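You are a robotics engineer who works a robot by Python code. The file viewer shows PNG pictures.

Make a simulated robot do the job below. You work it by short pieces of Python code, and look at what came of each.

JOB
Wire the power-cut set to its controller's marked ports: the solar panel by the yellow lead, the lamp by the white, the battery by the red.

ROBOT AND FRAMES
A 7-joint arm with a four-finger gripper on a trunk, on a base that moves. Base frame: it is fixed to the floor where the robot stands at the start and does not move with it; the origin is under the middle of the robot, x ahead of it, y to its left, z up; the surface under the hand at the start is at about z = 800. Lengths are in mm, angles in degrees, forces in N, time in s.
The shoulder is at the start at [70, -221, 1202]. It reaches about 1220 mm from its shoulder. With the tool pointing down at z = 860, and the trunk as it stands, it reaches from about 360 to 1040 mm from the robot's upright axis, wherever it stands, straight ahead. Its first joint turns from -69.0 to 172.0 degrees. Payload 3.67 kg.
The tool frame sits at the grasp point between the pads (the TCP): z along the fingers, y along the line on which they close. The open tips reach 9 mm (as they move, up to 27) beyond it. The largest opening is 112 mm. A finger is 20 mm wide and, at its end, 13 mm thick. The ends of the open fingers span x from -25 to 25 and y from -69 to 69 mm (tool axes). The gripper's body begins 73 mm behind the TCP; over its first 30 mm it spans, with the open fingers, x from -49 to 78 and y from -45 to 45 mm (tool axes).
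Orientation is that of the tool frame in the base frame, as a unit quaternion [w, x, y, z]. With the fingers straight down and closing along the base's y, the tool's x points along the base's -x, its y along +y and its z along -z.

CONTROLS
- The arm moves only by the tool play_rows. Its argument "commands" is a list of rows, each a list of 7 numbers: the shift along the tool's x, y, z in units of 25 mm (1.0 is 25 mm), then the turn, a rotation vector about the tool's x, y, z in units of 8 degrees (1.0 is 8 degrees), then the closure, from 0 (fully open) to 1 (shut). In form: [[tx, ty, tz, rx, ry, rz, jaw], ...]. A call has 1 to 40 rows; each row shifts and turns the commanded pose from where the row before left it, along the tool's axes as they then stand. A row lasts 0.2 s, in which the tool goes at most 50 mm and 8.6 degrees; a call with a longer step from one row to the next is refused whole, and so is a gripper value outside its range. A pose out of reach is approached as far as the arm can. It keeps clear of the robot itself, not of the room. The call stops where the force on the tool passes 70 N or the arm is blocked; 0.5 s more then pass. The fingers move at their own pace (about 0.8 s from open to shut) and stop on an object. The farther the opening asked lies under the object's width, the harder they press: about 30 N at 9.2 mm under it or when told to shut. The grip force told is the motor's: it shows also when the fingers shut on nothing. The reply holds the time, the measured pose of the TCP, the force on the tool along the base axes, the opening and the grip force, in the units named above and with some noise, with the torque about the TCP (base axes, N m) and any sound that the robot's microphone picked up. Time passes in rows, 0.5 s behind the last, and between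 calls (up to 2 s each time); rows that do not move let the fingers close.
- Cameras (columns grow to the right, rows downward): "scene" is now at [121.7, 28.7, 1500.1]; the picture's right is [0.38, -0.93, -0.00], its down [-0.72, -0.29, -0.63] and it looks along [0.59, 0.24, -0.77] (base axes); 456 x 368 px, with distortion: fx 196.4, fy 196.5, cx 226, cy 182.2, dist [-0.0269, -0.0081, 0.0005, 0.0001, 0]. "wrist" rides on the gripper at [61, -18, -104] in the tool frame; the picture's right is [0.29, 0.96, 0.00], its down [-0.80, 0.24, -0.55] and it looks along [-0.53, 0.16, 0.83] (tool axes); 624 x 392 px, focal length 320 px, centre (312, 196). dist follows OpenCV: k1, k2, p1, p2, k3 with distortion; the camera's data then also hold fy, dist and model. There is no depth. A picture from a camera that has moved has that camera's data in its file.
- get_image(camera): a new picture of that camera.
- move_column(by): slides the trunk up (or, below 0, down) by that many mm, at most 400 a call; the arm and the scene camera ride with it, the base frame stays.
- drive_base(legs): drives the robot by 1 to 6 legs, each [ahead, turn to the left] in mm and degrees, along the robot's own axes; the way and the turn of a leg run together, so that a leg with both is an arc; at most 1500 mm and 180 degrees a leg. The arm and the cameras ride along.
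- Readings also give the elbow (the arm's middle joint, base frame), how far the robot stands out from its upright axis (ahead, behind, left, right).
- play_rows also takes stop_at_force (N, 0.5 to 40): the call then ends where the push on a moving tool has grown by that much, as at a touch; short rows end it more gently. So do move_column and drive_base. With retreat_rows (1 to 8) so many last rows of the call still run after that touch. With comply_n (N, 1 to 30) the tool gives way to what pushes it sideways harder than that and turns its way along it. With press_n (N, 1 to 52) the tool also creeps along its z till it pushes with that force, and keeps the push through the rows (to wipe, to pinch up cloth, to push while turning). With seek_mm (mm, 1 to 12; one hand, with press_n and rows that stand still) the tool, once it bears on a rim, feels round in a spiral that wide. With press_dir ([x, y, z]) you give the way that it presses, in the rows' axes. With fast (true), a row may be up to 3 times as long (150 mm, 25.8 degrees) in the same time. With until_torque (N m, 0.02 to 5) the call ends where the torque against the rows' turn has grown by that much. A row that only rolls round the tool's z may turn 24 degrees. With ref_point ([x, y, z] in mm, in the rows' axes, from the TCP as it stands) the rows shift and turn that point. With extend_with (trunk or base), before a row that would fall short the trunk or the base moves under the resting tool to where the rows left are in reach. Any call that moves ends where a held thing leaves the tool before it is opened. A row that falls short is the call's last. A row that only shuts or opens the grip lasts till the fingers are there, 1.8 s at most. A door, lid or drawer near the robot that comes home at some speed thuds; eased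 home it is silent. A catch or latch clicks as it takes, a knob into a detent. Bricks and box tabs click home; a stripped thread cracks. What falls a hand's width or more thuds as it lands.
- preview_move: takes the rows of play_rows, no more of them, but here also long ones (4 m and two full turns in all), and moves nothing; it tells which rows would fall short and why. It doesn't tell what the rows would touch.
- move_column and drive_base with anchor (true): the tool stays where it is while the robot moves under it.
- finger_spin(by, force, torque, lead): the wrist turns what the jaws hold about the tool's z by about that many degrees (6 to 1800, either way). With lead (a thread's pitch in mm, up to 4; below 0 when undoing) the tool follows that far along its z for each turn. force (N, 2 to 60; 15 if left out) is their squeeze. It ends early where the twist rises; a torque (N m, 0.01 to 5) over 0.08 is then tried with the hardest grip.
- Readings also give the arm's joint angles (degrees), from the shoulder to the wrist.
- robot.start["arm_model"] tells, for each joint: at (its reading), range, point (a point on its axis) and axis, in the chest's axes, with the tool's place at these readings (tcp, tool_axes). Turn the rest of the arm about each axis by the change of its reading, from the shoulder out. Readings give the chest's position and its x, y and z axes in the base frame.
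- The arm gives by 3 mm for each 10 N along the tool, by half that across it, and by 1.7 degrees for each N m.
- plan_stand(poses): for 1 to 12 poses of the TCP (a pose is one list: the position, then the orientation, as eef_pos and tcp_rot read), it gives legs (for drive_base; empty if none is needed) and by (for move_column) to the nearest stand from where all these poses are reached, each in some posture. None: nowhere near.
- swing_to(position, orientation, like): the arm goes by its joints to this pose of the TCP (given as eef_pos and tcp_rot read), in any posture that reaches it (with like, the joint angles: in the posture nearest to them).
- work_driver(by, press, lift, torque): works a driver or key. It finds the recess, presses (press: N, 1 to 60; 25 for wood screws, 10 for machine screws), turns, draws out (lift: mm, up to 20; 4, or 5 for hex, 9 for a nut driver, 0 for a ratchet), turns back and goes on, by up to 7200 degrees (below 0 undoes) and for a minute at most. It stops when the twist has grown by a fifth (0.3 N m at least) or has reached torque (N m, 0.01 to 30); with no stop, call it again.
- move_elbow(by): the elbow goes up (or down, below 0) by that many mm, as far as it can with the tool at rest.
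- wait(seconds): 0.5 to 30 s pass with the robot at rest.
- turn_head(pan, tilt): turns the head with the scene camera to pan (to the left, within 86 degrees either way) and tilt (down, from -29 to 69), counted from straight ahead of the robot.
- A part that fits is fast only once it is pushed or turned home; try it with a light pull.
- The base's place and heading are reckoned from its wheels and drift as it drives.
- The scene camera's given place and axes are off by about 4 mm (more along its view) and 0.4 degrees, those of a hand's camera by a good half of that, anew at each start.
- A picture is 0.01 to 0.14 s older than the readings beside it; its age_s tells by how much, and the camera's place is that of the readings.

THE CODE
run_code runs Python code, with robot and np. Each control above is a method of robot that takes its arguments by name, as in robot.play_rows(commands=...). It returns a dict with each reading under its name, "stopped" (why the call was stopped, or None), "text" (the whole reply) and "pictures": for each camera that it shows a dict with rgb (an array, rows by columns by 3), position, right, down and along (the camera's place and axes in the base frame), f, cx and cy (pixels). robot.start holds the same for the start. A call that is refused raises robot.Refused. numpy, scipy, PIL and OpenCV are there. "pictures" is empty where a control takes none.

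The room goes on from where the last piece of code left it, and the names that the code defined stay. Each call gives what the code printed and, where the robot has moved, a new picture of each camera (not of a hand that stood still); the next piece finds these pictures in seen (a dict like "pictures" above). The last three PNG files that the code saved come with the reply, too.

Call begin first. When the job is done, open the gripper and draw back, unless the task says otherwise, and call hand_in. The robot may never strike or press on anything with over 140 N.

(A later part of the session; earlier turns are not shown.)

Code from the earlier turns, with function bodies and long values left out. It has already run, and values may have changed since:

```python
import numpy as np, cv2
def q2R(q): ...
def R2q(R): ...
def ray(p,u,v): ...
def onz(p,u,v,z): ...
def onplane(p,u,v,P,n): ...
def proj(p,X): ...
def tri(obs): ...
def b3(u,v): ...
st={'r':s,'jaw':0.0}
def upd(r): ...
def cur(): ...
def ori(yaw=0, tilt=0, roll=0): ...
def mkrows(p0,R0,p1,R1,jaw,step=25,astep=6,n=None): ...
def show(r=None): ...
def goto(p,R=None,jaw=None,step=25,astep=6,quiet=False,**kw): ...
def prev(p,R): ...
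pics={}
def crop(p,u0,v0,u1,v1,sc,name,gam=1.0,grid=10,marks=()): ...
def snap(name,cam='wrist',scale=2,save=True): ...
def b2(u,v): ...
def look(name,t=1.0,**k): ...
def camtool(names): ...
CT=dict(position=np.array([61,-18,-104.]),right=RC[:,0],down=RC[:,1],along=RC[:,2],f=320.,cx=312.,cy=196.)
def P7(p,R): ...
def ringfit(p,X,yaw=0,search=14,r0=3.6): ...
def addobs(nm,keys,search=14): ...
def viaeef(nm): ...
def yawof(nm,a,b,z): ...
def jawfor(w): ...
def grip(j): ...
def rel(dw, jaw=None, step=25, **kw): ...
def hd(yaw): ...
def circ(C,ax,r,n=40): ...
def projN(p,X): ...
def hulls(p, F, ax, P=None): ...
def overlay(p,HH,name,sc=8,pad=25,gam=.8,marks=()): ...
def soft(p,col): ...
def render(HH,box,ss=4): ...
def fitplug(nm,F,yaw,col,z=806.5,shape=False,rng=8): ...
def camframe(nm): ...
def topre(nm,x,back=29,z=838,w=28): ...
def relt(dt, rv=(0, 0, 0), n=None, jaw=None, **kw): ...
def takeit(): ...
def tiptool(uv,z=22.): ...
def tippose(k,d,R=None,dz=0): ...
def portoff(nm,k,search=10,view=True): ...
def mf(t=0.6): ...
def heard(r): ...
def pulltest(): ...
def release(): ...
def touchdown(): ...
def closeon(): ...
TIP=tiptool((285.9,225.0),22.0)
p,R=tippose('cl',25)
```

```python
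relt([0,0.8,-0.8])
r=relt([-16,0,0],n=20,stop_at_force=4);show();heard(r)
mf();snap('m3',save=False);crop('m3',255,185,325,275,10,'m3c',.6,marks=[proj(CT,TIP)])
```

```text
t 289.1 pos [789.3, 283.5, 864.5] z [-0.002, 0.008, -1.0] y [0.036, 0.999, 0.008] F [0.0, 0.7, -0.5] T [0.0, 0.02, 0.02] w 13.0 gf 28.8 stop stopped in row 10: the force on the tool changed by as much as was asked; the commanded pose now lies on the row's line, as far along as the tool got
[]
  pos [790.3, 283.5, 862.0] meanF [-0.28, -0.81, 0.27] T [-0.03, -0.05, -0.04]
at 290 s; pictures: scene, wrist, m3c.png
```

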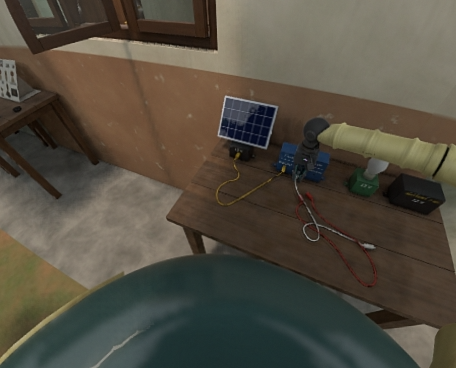

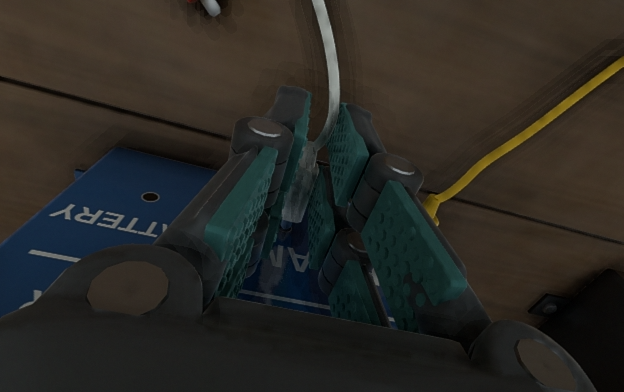

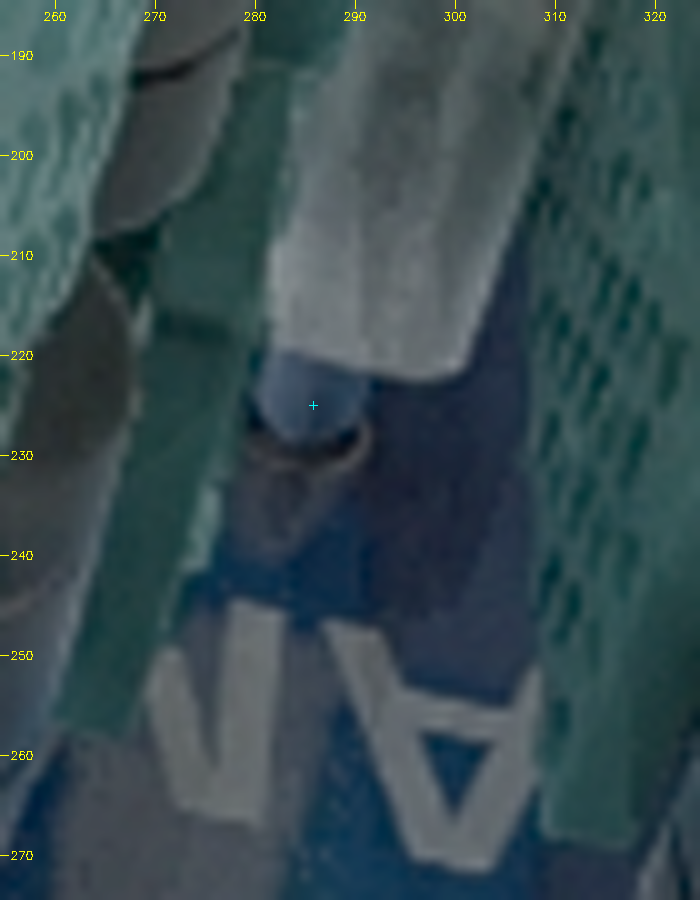

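```python
relt([0,-0.5,-0.3])
r=relt([-14,0,0],n=22,stop_at_force=12);show();heard(r)
mf();snap('m4',save=False);crop('m4',255,185,325,275,10,'m4c',.6,marks=[proj(CT,TIP)])
```

```text
t 294.1 pos [797.5, 282.5, 863.5] z [-0.016, 0.008, -1.0] y [0.032, 0.999, 0.008] F [2.2, 0.8, -1.9] T [0.01, 0.02, 0.04] w 13.0 gf 28.9 stop stopped in row 18: the force on the tool changed by as much as was asked; the commanded pose now lies on the row's line, as far along as the tool got
[]
  pos [797.3, 282.6, 863.2] meanF [0.91, 1.75, -0.79] T [0.05, 0.01, 0.08]
at 295 s; pictures: scene, wrist, m4c.png
```

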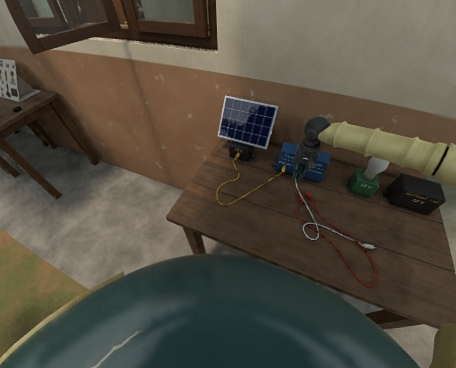

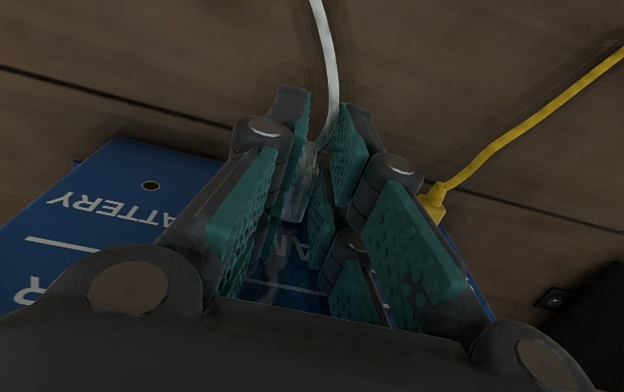

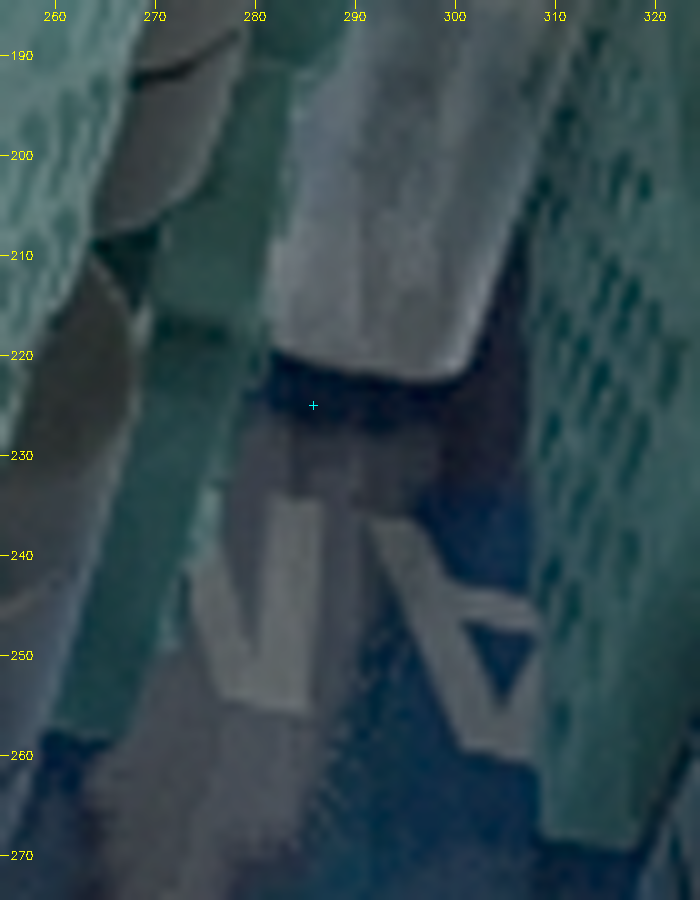

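```python
r=relt([-8,0,0],n=14,stop_at_force=20);show();heard(r)
mf();snap('m5',save=False);crop('m5',255,185,325,275,10,'m5c',.6,marks=[proj(CT,TIP)])
```

```text
t 297.6 pos [799.7, 282.6, 863.3] z [-0.012, 0.004, -1.0] y [0.038, 0.999, 0.004] F [-14.3, 1.2, 2.8] T [0.05, 0.25, 0.05] w 13.0 gf 28.4 stop None
['heard: snap']
  pos [799.7, 282.6, 863.3] meanF [-13.43, 1.36, 3.59] T [0.06, 0.16, 0.03]
at 298 s; pictures: scene, wrist, m5c.png
```

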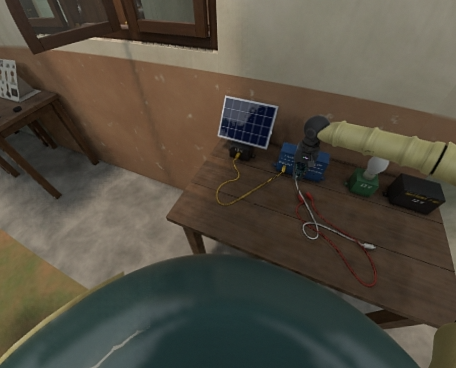

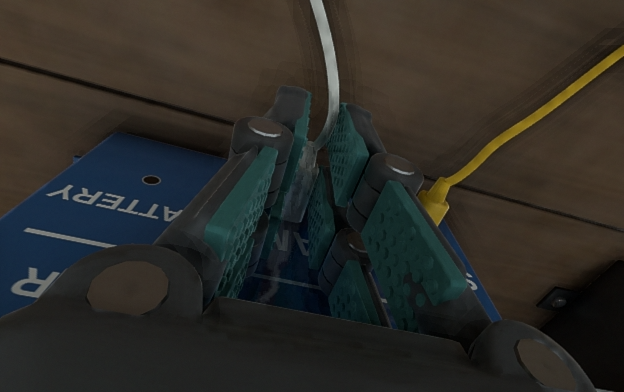

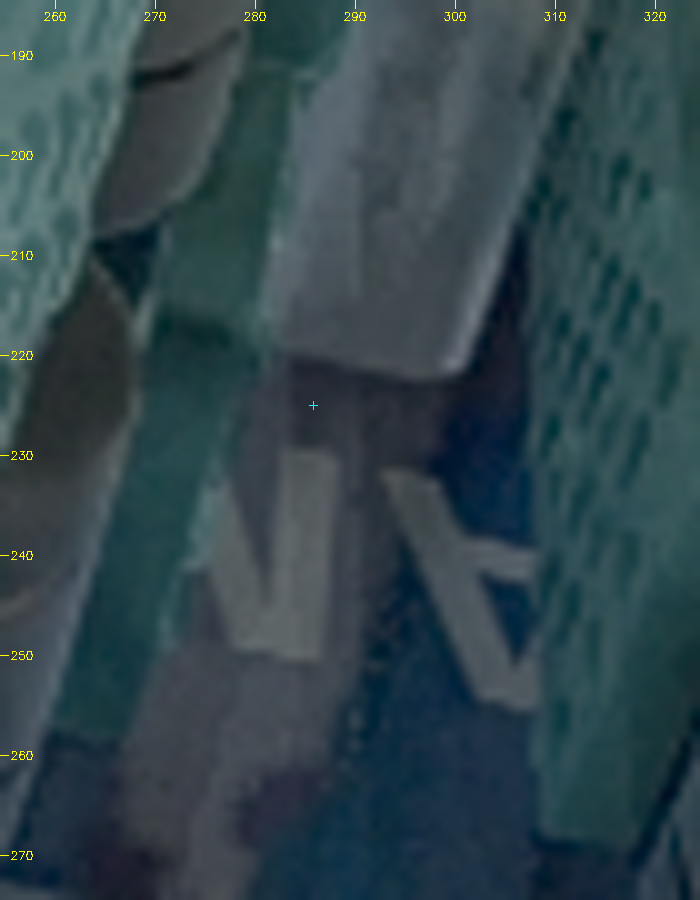

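```python
relt([2.0,0,0]);mf();pulltest();release()
goto([700,200,920],ori(-20),jaw=jawfor(60),quiet=True)
snap('sc3','scene',save=False);crop('sc3',260,140,440,310,5,'sc3c',.8)
Fg=np.array([587.5,-38,0])
goto([*(Fg-hd(-64)*28)[:2],900],ori(-64),quiet=True)
goto([*(Fg-hd(-64)*28)[:2],865],ori(-64));look('n1',save=False)
x=fitplug('n1',Fg,-64,'w',rng=14);print(x)
```

```text
pos [799.7, 282.6, 863.2] meanF [-6.99, 1.28, 0.62] T [0.03, 0.19, 0.04]
  pos [799.7, 282.6, 863.2] meanF [-7.17, 1.5, 0.78] T [0.02, 0.15, 0.05]
  pos [799.7, 282.6, 863.2] meanF [-6.68, 1.44, 0.97] T [0.03, 0.17, 0.04]
  pos [799.5, 282.6, 863.1] meanF [-5.11, 2.07, 2.56] T [0.06, 0.1, 0.08]
  pos [799.5, 282.6, 863.1] meanF [-4.45, 2.23, 2.29] T [0.07, 0.08, 0.11]
  pos [799.6, 282.6, 863.1] meanF [-3.48, 1.07, 0.72] T [0.01, 0.1, 0.07]
  pos [799.6, 282.6, 863.1] meanF [-3.53, 0.84, 0.59] T [0.03, 0.09, 0.02]
  pos [799.5, 282.6, 863.0] meanF [-1.16, 1.65, 0.45] T [0.01, 0.01, 0.08]
  pos [799.5, 282.6, 863.0] meanF [-0.92, 1.6, 0.59] T [0.03, 0.02, 0.05]
  pos [799.7, 282.7, 863.3] meanF [-9.15, -0.41, 1.67] T [0.0, 0.17, -0.01]
t 310.0 pos [798.8, 283.3, 865.6] z [-0.014, 0.006, -1.0] y [0.04, 0.999, 0.006] F [-0.9, -0.1, -0.1] T [0.03, -0.03, -0.02] w 33.9 gf 0.0 stop None
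t 312.9 pos [780.9, 283.1, 907.7] z [-0.008, 0.008, -1.0] y [0.038, 0.999, 0.008] F [-0.5, -0.3, 0.3] T [-0.02, -0.03, 0.01] w 33.9 gf 0.1 stop None
t 317.6 pos [572.4, -12.7, 864.9] z [0.0, 0.0, -1.0] y [0.898, 0.441, 0.0] F [0.3, 0.5, 0.5] T [0.02, 0.01, 0.02] w 59.9 gf 0.1 stop None
[582.59 -24.17 -83.07]
at 319 s; pictures: scene, wrist, sc3c.png, n1_fit.png
```

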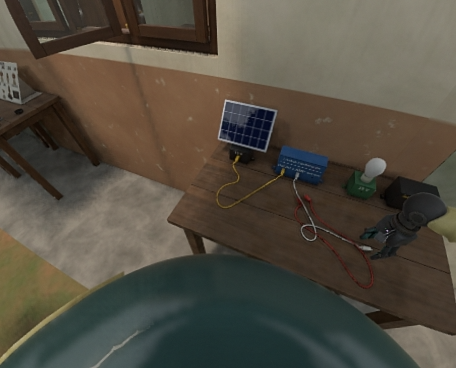

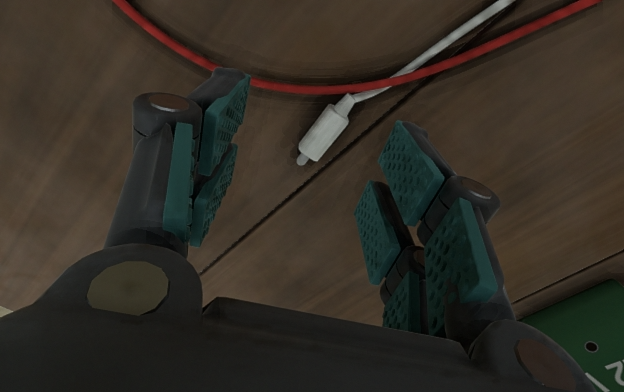

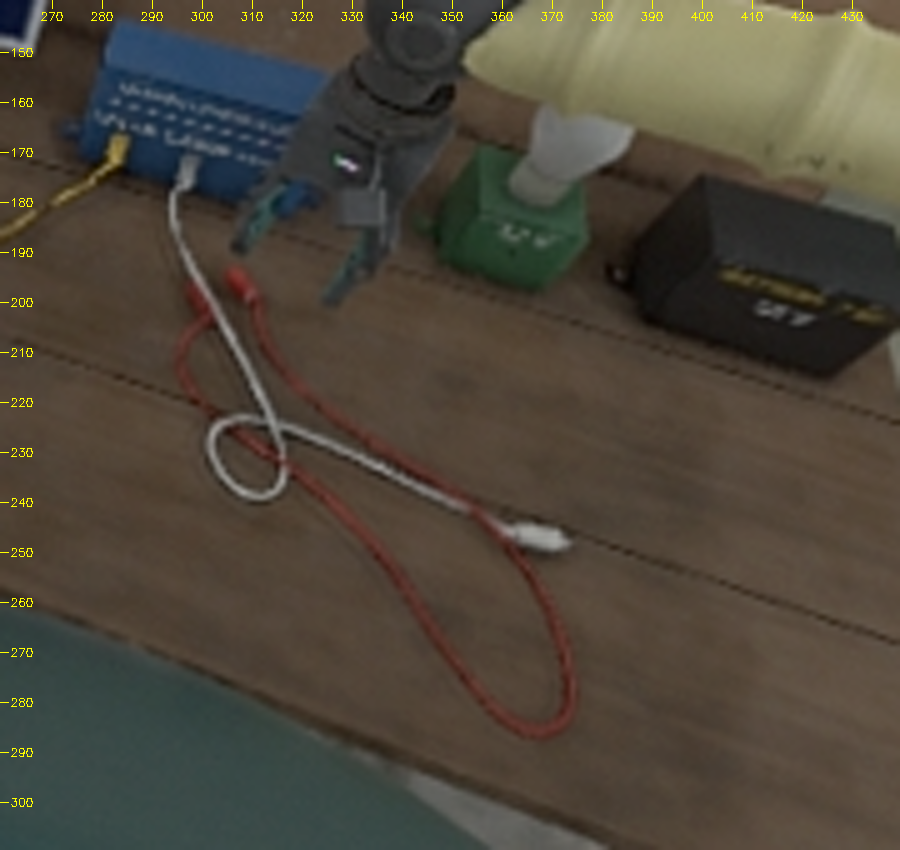

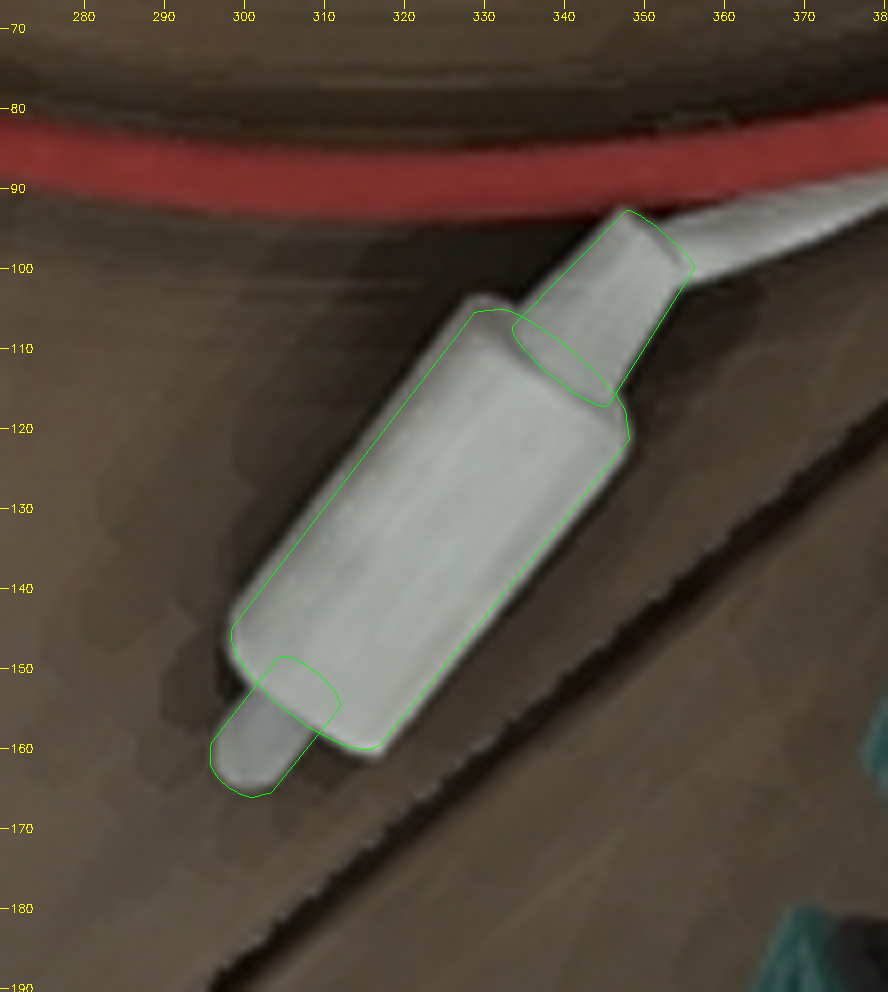

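```python
Fw=np.array([x[0],x[1],0]);Rp=ori(x[2])
for uv in [(250,81),(280,87),(310,90),(340,88),(370,85)]: print((Rp.T@(onz(pics['n1'],*uv,803)-Fw))[:2])
topre('n1',x,back=-3,z=845,w=26);look('n2',0.6,save=False);crop('n2',210,20,400,220,4,'n2c',.8)
x=fitplug('n2',x[:2],x[2],'w',rng=2);Pc,Rc=camframe('n2');Ft=Rc.T@(np.array([x[0],x[1],806.5])-Pc);print(x,Pc,Ft)
```

```text
[ 13.3  -45.31]
[ 19.65 -31.57]
[ 27.36 -18.44]
[37.11 -6.74]
[47.15  4.55]
t 320.6 pos [583.2, -26.8, 846.2] z [-0.005, -0.003, -1.0] y [0.992, 0.123, -0.006] F [0.4, -0.8, 0.2] T [0.03, 0.02, -0.03] w 26.0 gf 0.1 stop None
[582.2  -23.21 -83.13] [582.64 -26.53 844.35] [ 3.49  0.17 37.83]
at 321 s; pictures: scene, wrist, n2c.png, n2_fit.png
```

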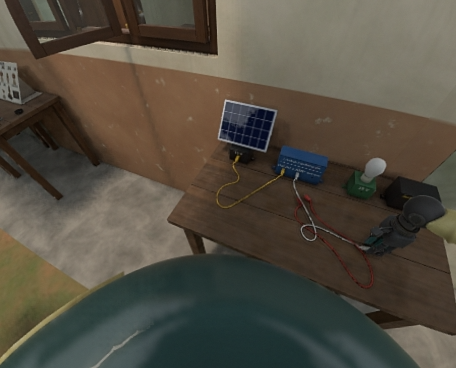

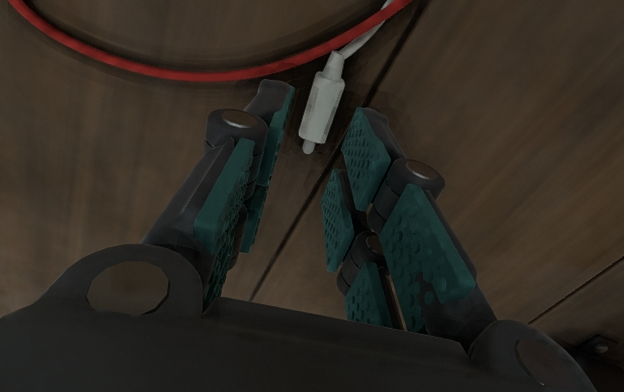

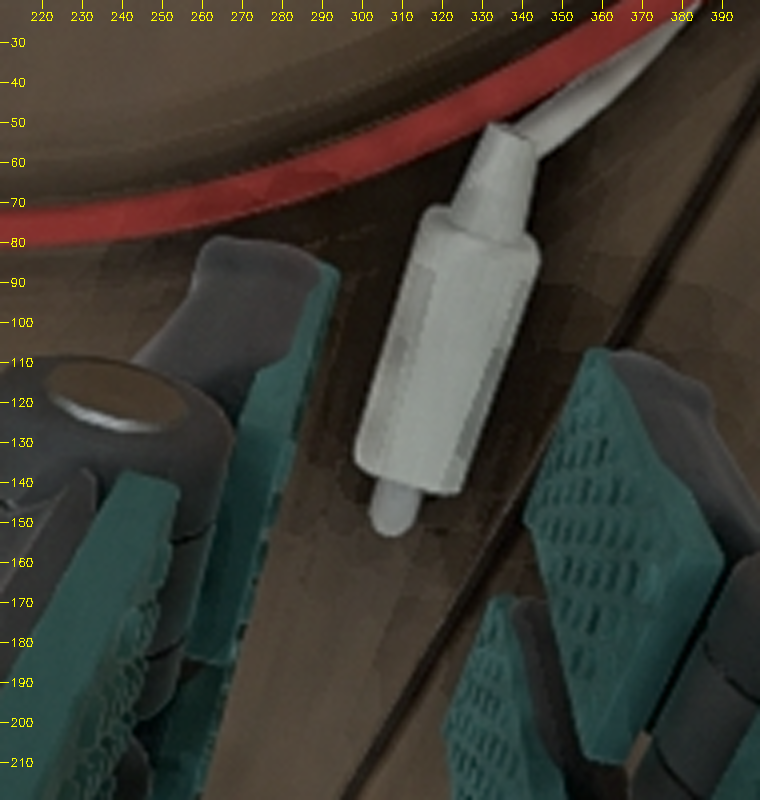

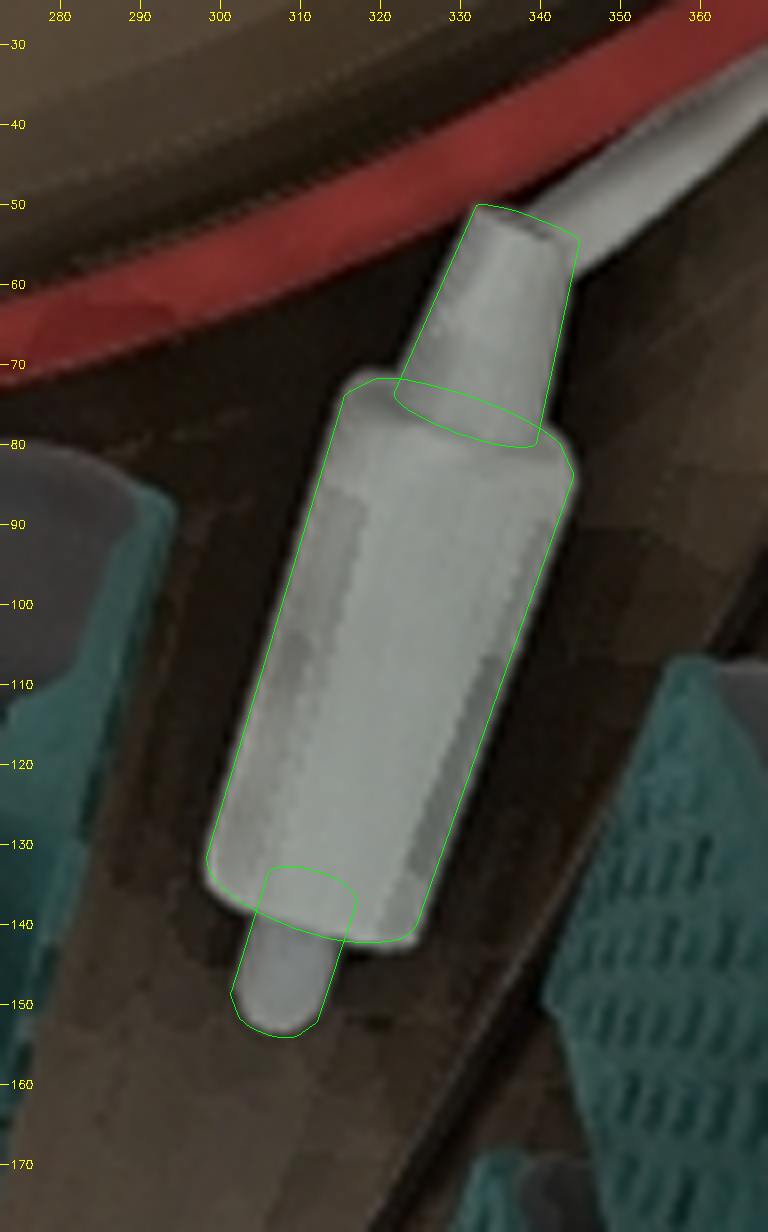

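```python
relt([-4,0,6],stop_at_force=3,n=3);touchdown();closeon()
relt([0,0,-3]);z=cur()[0][2]
goto([685,-55,z],ori(-60),step=8,astep=4,stop_at_force=4)
relt([0,0,3],stop_at_force=4,n=3)
grip(jawfor(34));relt([36,0,0],n=6,stop_at_force=4);look('n3',0.7,save=False);show()
Pc,Rc=camframe('n3');Fg=Pc+Rc@[-29,0,22]
x=fitplug('n3',Fg,-60,'w',rng=4);Ft=Rc.T@(np.array([x[0],x[1],806.5])-Pc);print(x,Pc,Ft)
snap('sc4','scene',save=False);crop('sc4',260,140,440,310,5,'sc4c',.8)
```

```text
t 326.0 pos [584.2, -30.8, 828.4] z [-0.004, -0.004, -1.0] y [0.992, 0.124, -0.004] F [0.9, 0.0, -0.2] T [0.01, 0.01, 0.02] w 26.0 gf 0.1 stop stopped in row 16: the force on the tool changed by as much as was asked; the commanded pose now lies on the row's line, as far along as the tool got
t 328.9 pos [584.4, -30.9, 829.6] z [-0.004, -0.004, -1.0] y [0.993, 0.117, -0.004] F [-0.7, 0.5, 0.6] T [0.03, 0.02, 0.01] w 13.2 gf 30.4 stop None
t 334.0 pos [685.8, -54.6, 835.2] z [0.001, 0.002, -1.0] y [0.864, 0.504, 0.002] F [-0.5, 0.1, 0.3] T [-0.04, -0.01, 0.01] w 13.2 gf 29.8 stop None
t 338.1 pos [668.2, -24.0, 831.3] z [0.001, 0.002, -1.0] y [0.864, 0.504, 0.002] F [0.2, 0.4, 0.2] T [-0.02, 0.0, 0.01] w 34.1 gf 0.0 stop None
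[679.92 -48.69 -59.29] [666.51 -24.3  830.01] [-27.86  -0.74  23.46]
at 338 s; pictures: scene, wrist, n3_fit.png, sc4c.png
```

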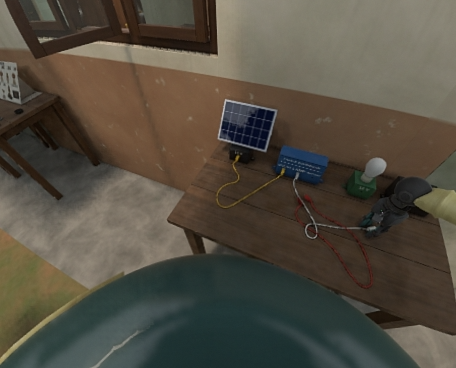

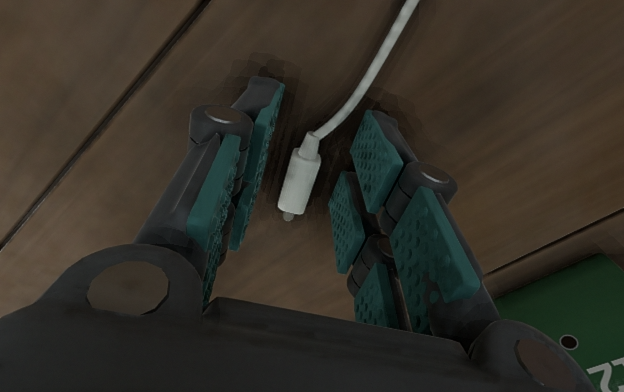

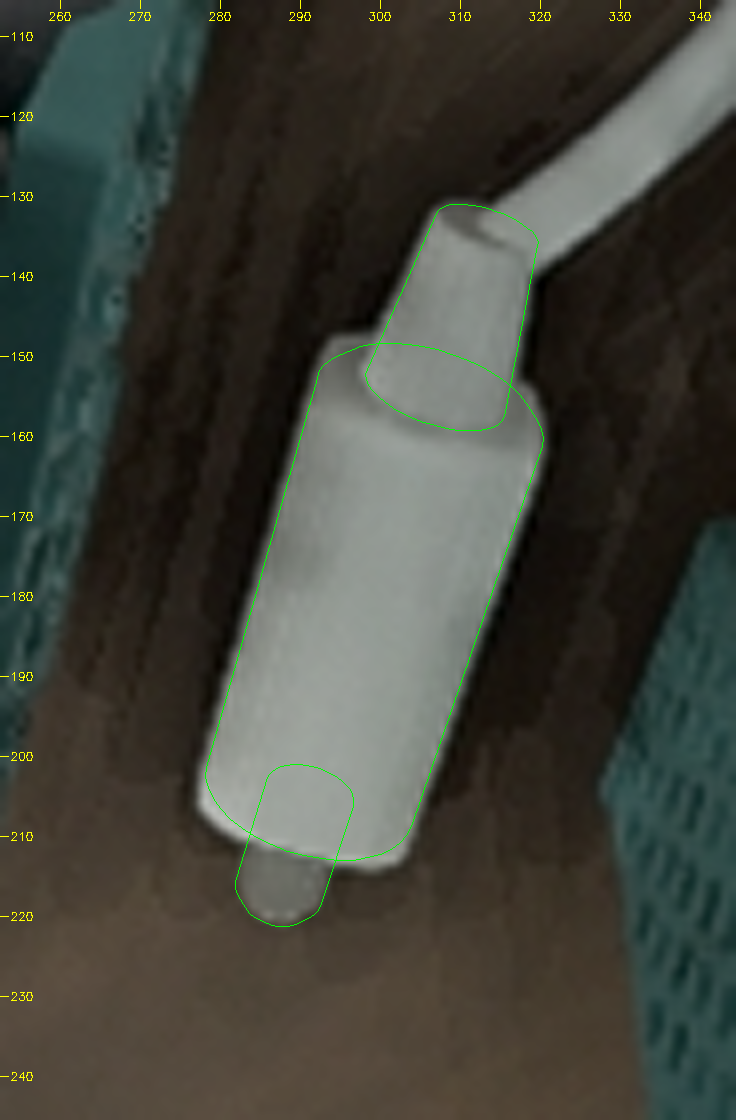

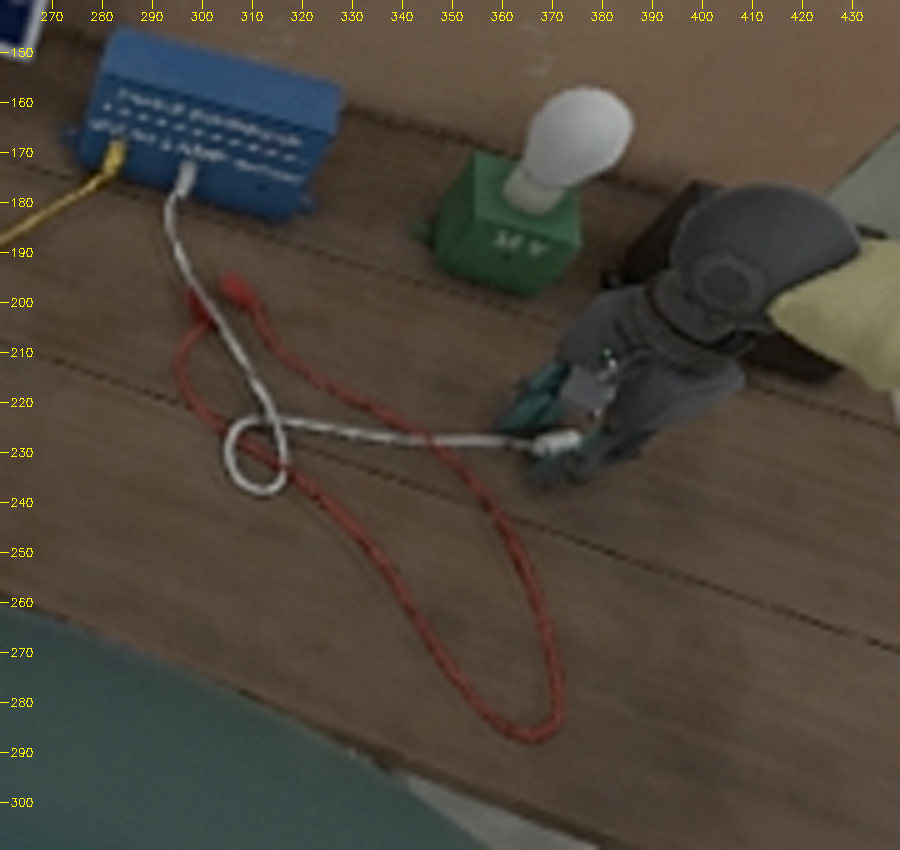

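```python
relt([2.2,-0.6,-3]);touchdown();closeon()
relt([0,0,-45],n=5,stop_at_force=5);look('n4',0.6,save=False);crop('n4',260,120,350,240,8,'n4c',.8)
Rl=ori(-2,0,-45)
p,R=tippose('lp',-9,Rl);print(p);prev(p,R)
```

```text
t 341.1 pos [665.7, -21.2, 827.3] z [0.001, 0.002, -1.0] y [0.864, 0.504, 0.002] F [-0.2, -1.1, 1.0] T [0.01, 0.02, -0.01] w 34.1 gf 0.0 stop stopped in row 10: the force on the tool changed by as much as was asked; the commanded pose now lies on the row's line, as far along as the tool got
t 343.7 pos [665.7, -21.7, 831.2] z [0.002, -0.001, -1.0] y [0.863, 0.505, 0.001] F [-0.4, -0.3, 0.8] T [0.0, 0.02, -0.02] w 13.0 gf 29.6 stop None
[793.06  27.15 854.53]
every row is in reach
at 347 s; pictures: scene, wrist, n4c.png
```

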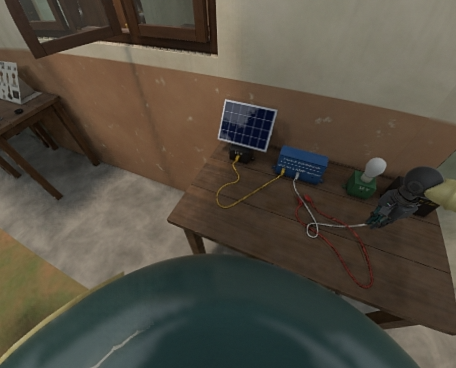

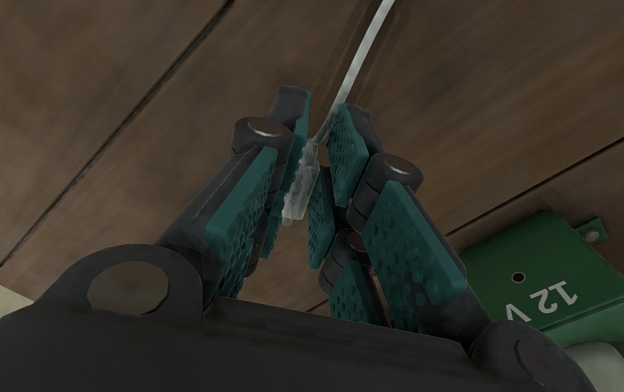

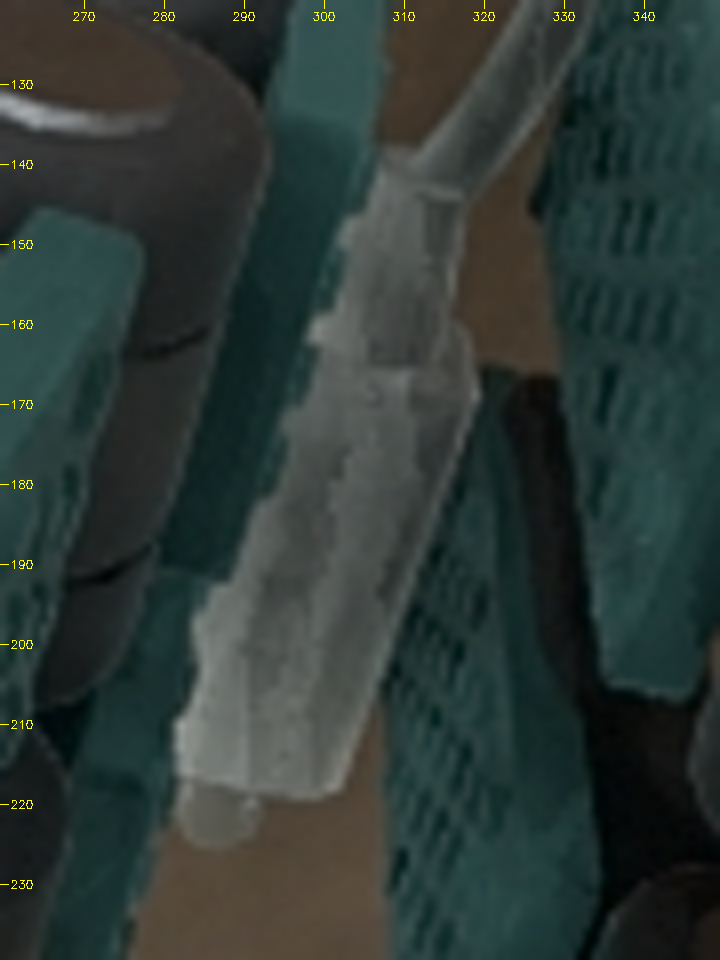

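```python
TIP=tiptool((287.0,221.9),22.7);print(TIP)
p,R=tippose('lp',85,ori(-2,0,-20),dz=15);goto(p,R,step=10,astep=5,stop_at_force=4)
p,R=tippose('lp',60,Rl,dz=5);goto(p,R,step=10,astep=5,stop_at_force=4)
p,R=tippose('lp',25,Rl);goto(p,R,step=8,stop_at_force=3);look('o1');show();print(st['r']['joint angles'],st['r']['elbow'])
a,b=portoff('o1','lp')
snap('sc5','scene',save=False);crop('sc5',280,110,440,270,6,'sc5c',.8)
```

```text
[-38.28  -0.18  22.7 ]
t 349.6 pos [700.5, 20.9, 875.3] z [-0.014, -0.34, -0.94] y [0.036, 0.939, -0.341] F [0.1, 0.9, -0.3] T [-0.06, 0.02, 0.01] w 13.0 gf 29.9 stop None
t 351.6 pos [724.5, 30.5, 861.1] z [-0.027, -0.704, -0.709] y [0.023, 0.709, -0.705] F [0.2, -0.6, -0.4] T [0.04, 0.03, -0.01] w 13.0 gf 29.8 stop None
t 353.7 pos [760.0, 29.2, 855.6] z [-0.025, -0.71, -0.704] y [0.024, 0.703, -0.711] F [0.2, 0.4, -0.1] T [0.01, 0.02, 0.01] w 13.0 gf 30.2 stop None
t 354.7 pos [760.1, 29.3, 855.5] z [-0.025, -0.71, -0.704] y [0.024, 0.703, -0.711] F [-0.3, 0.2, -0.2] T [0.01, -0.01, -0.01] w 13.0 gf 30.4 stop None
[102.7, 33.7, 50.7, 102.3, 76.9, 98.7, -111.0] [550.5, -153.9, 1271.0]
o1 ring [276.58 256.45] 3.67 32.2 world [823.29  10.02 840.7 ] off(tool, face known) [-24.75   0.47  -0.02] off(height known) [-24.76   0.46   0.  ]
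at 355 s; pictures: scene, wrist, o1.png, o1c.png, sc5c.png
```

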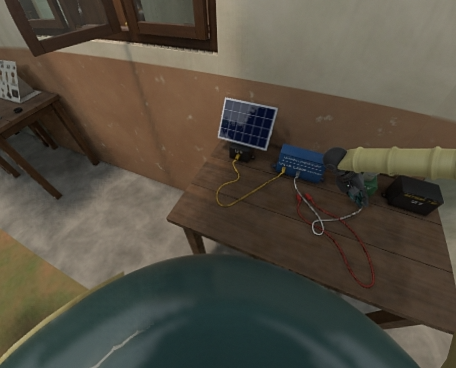

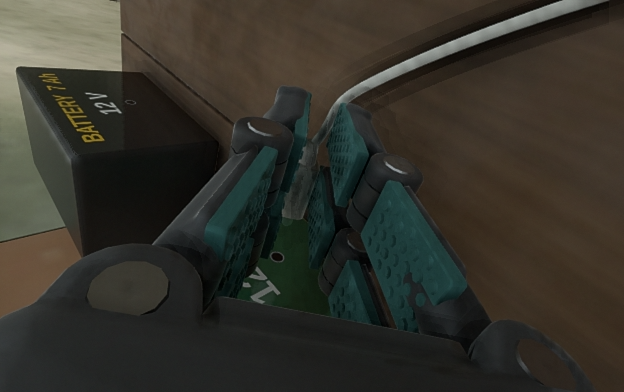

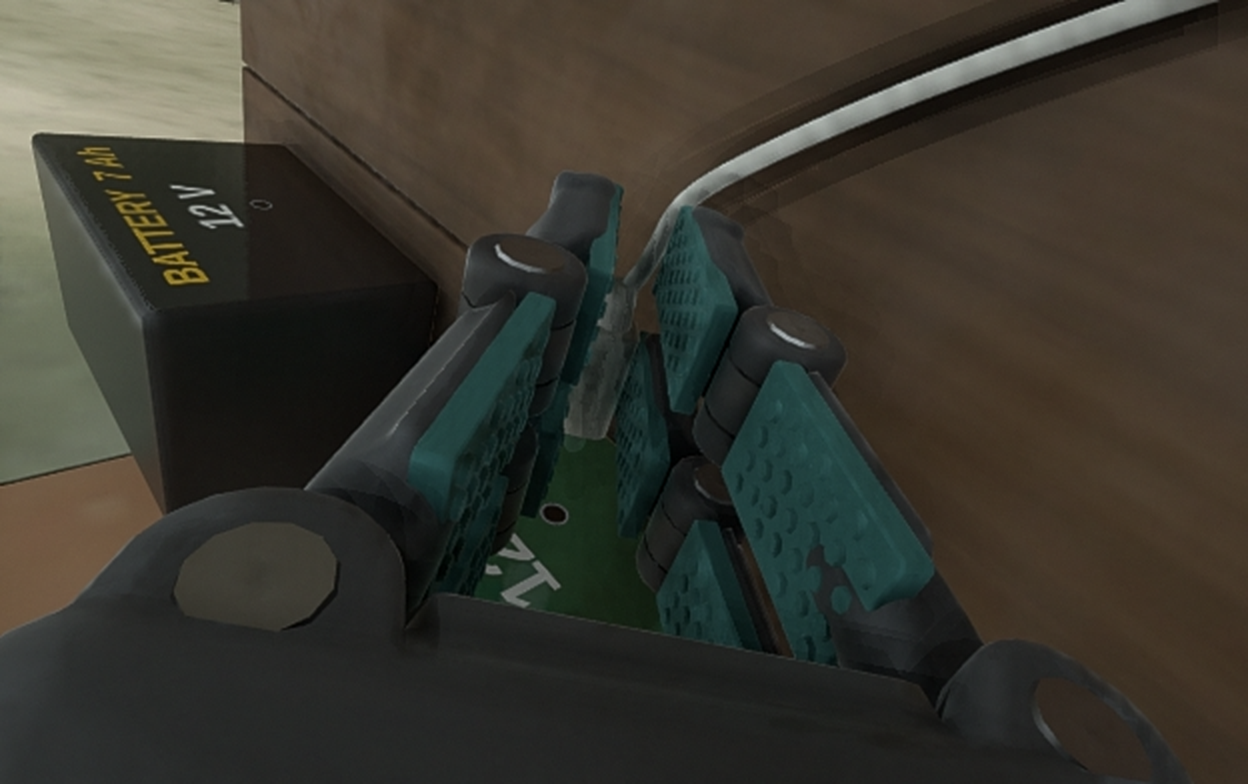

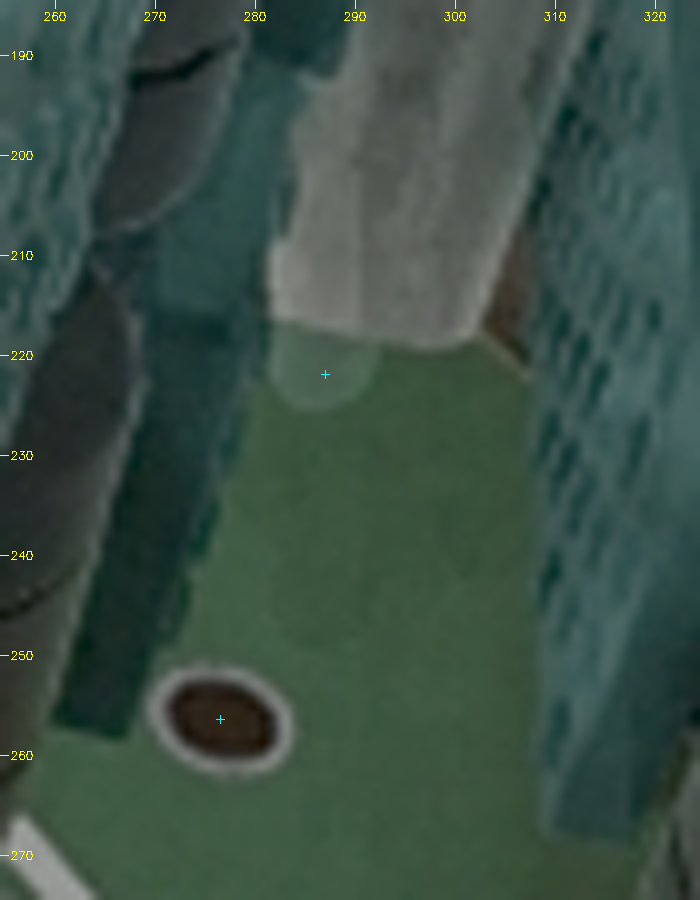

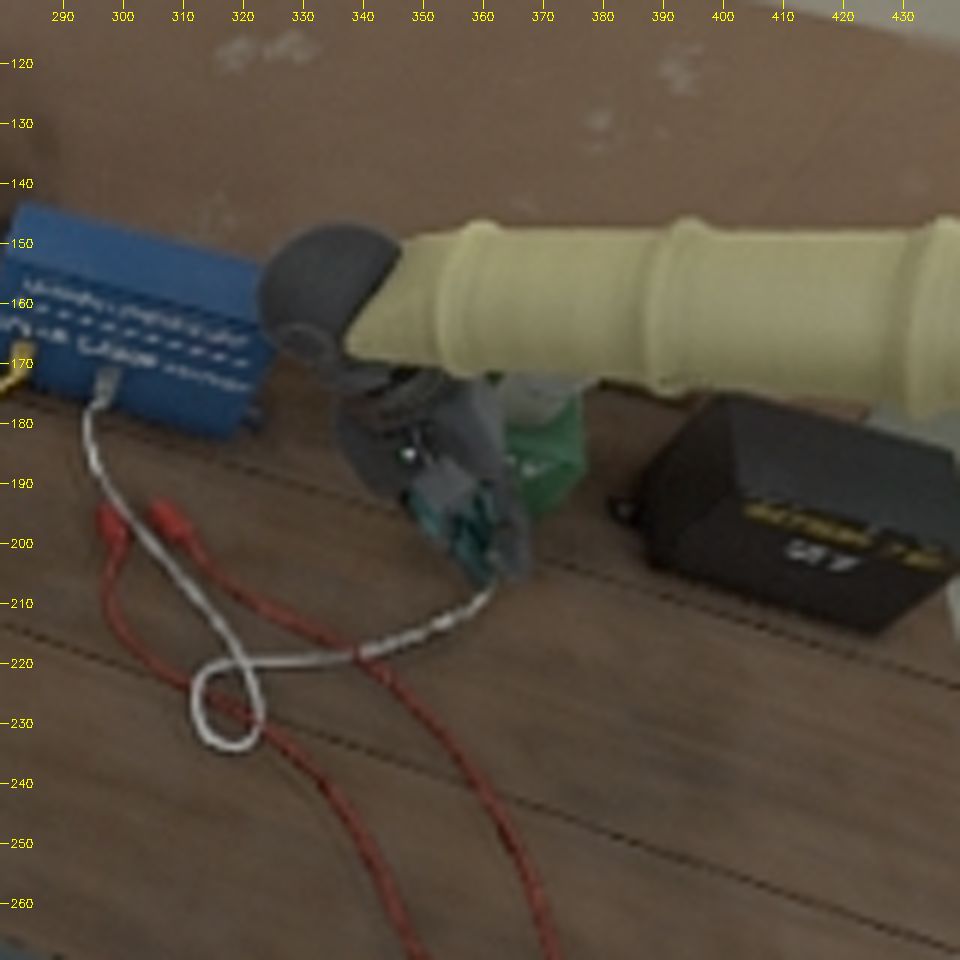

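```python
TIP=tiptool((286.8,221.7),22.7)
relt([a[0]+10,a[1],a[2]],stop_at_force=3,n=8);show();look('o2',save=False);a,b=portoff('o2','lp',6)
relt([0,a[1],a[2]*0.6-0.3])
r=relt([-15,0,0],n=19,stop_at_force=3.5);show();heard(r)
mf();snap('o3',save=False);crop('o3',255,185,325,275,10,'o3c',.6,marks=[proj(CT,TIP)])
```

```text
t 356.8 pos [776.3, 30.1, 854.1] z [-0.025, -0.71, -0.704] y [0.024, 0.703, -0.711] F [-0.7, -0.3, -0.2] T [0.0, 0.02, 0.0] w 13.0 gf 29.6 stop None
o2 ring [280.36 234.64] 3.36 12.5 world [823.28   9.78 840.11] off(tool, face known) [-9.46 -1.06  0.3 ] off(height known) [-9.19 -1.1   0.  ]
t 361.1 pos [783.3, 28.1, 854.6] z [-0.025, -0.71, -0.704] y [0.024, 0.703, -0.711] F [-0.9, 0.6, 1.2] T [0.01, -0.03, -0.02] w 13.0 gf 30.0 stop stopped in row 12: the force on the tool changed by as much as was asked; the commanded pose now lies on the row's line, as far along as the tool got
[]
  pos [783.1, 29.8, 854.4] meanF [-1.07, 0.79, 1.16] T [-0.04, -0.04, 0.0]
at 362 s; pictures: scene, wrist, o2c.png, o3c.png
```

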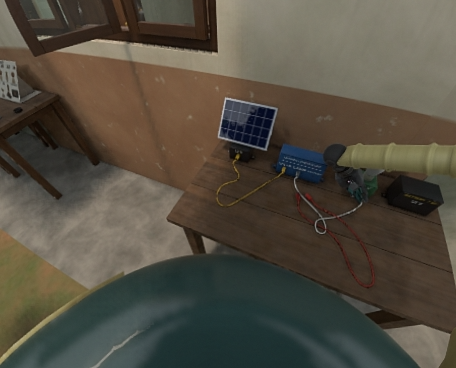

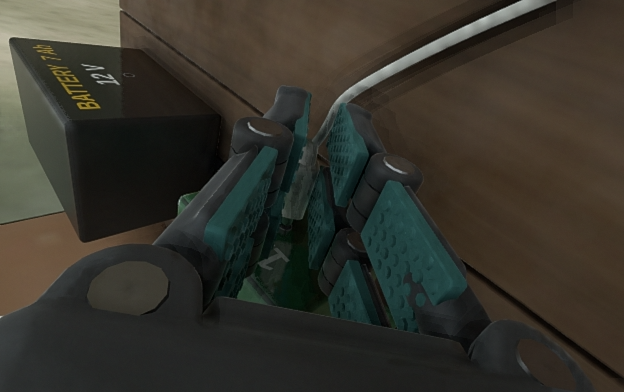

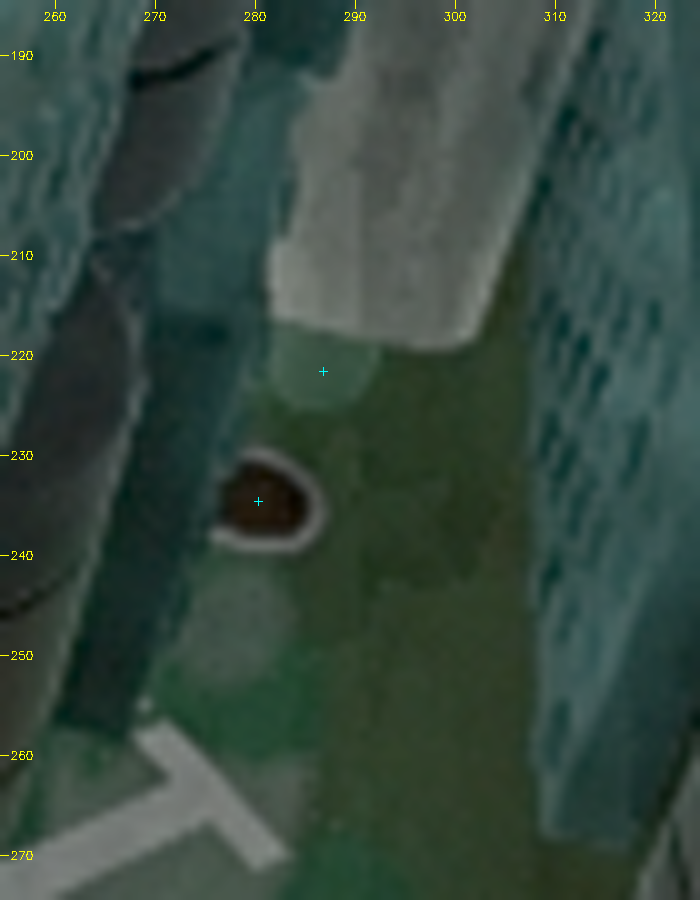

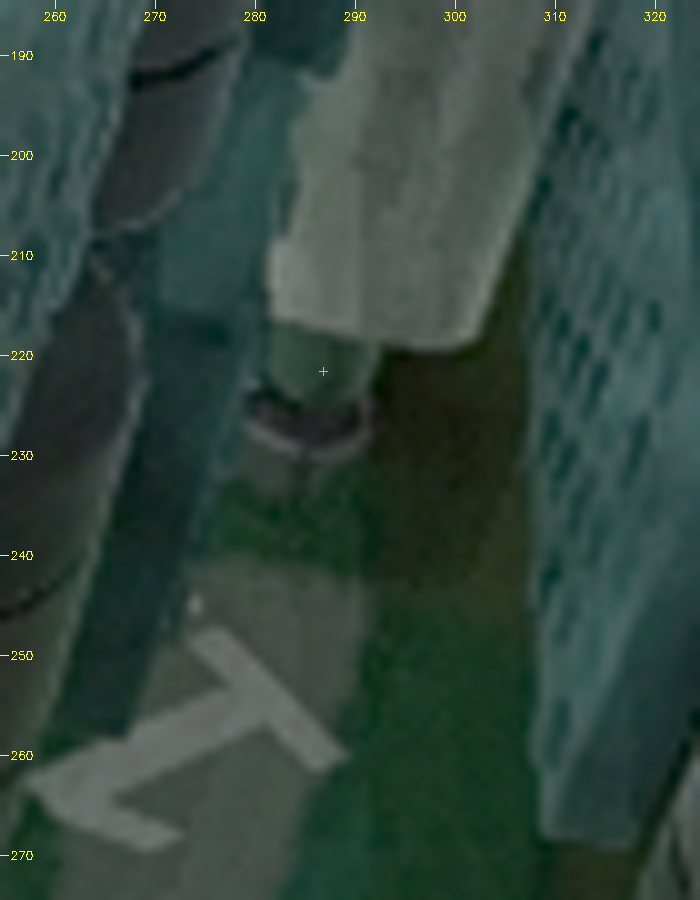

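```python
def faceoff(uv): return onplane(CT,*uv,TIP,np.array([1.,0,0]))-TIP
d=faceoff((284.6,225.0));print(d)
relt([2,0,0]);relt([0,d[1],d[2]*0.85])
r=relt([-8,0,0],n=12,stop_at_force=4);show();heard(r)
mf();snap('o4',save=False);crop('o4',255,185,325,275,10,'o4c',.6,marks=[proj(CT,TIP)])
```

```text
[ 0.   -0.92 -2.96]
t 364.4 pos [783.1, 29.8, 856.6] z [-0.026, -0.709, -0.705] y [0.02, 0.705, -0.709] F [0.1, 1.4, -2.4] T [0.07, 0.08, 0.09] w 13.0 gf 30.1 stop stopped in row 6: the force on the tool changed by as much as was asked; the commanded pose now lies on the row's line, as far along as the tool got
[]
  pos [782.6, 29.9, 856.4] meanF [-0.09, 2.16, -2.07] T [0.07, 0.06, 0.09]
at 365 s; pictures: scene, wrist, o4c.png
```

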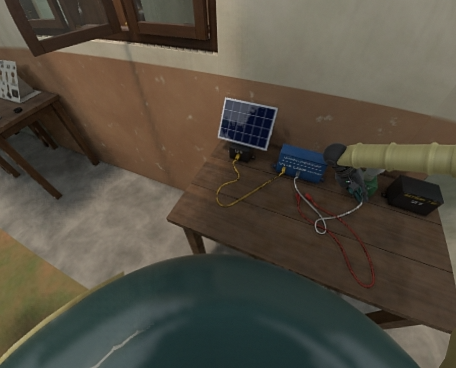

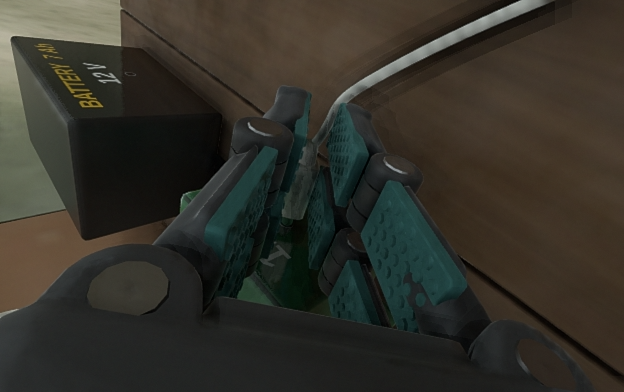

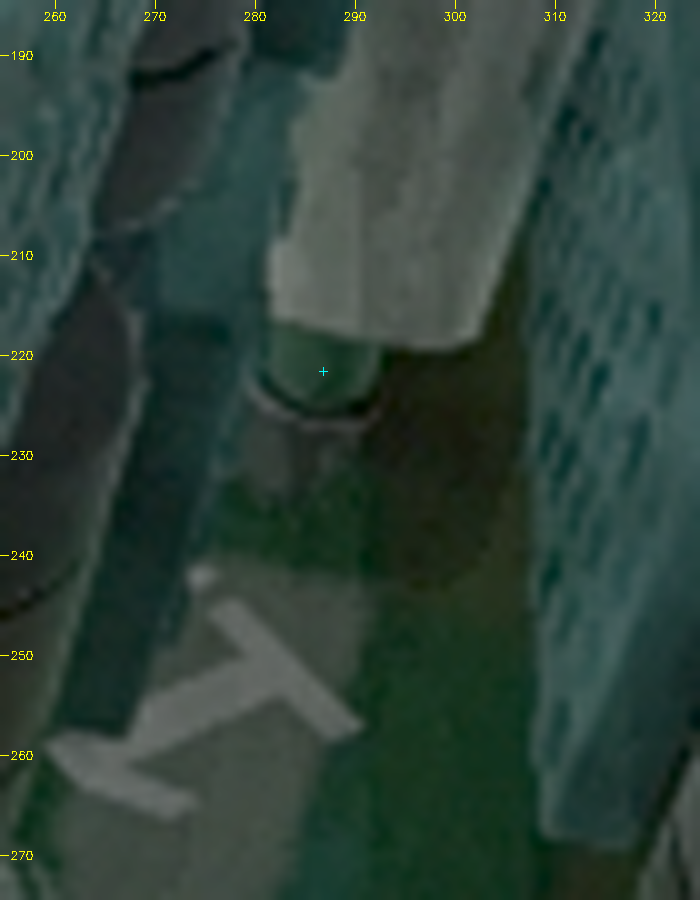

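```python
relt([0,0.5,0])
r=relt([-15,0,0],n=24,stop_at_force=20);show();heard(r)
mf();snap('o5',save=False);crop('o5',255,185,325,275,10,'o5c',.6,marks=[proj(CT,TIP)])
```

```text
t 370.3 pos [791.8, 30.1, 856.5] z [-0.03, -0.707, -0.706] y [0.02, 0.706, -0.708] F [-15.1, 1.4, 0.1] T [0.01, 0.21, -0.18] w 13.0 gf 29.7 stop None
['heard: snap']
  pos [791.8, 30.1, 856.5] meanF [-15.14, 1.77, -0.58] T [0.06, 0.23, -0.15]
at 371 s; pictures: scene, wrist, o5c.png
```

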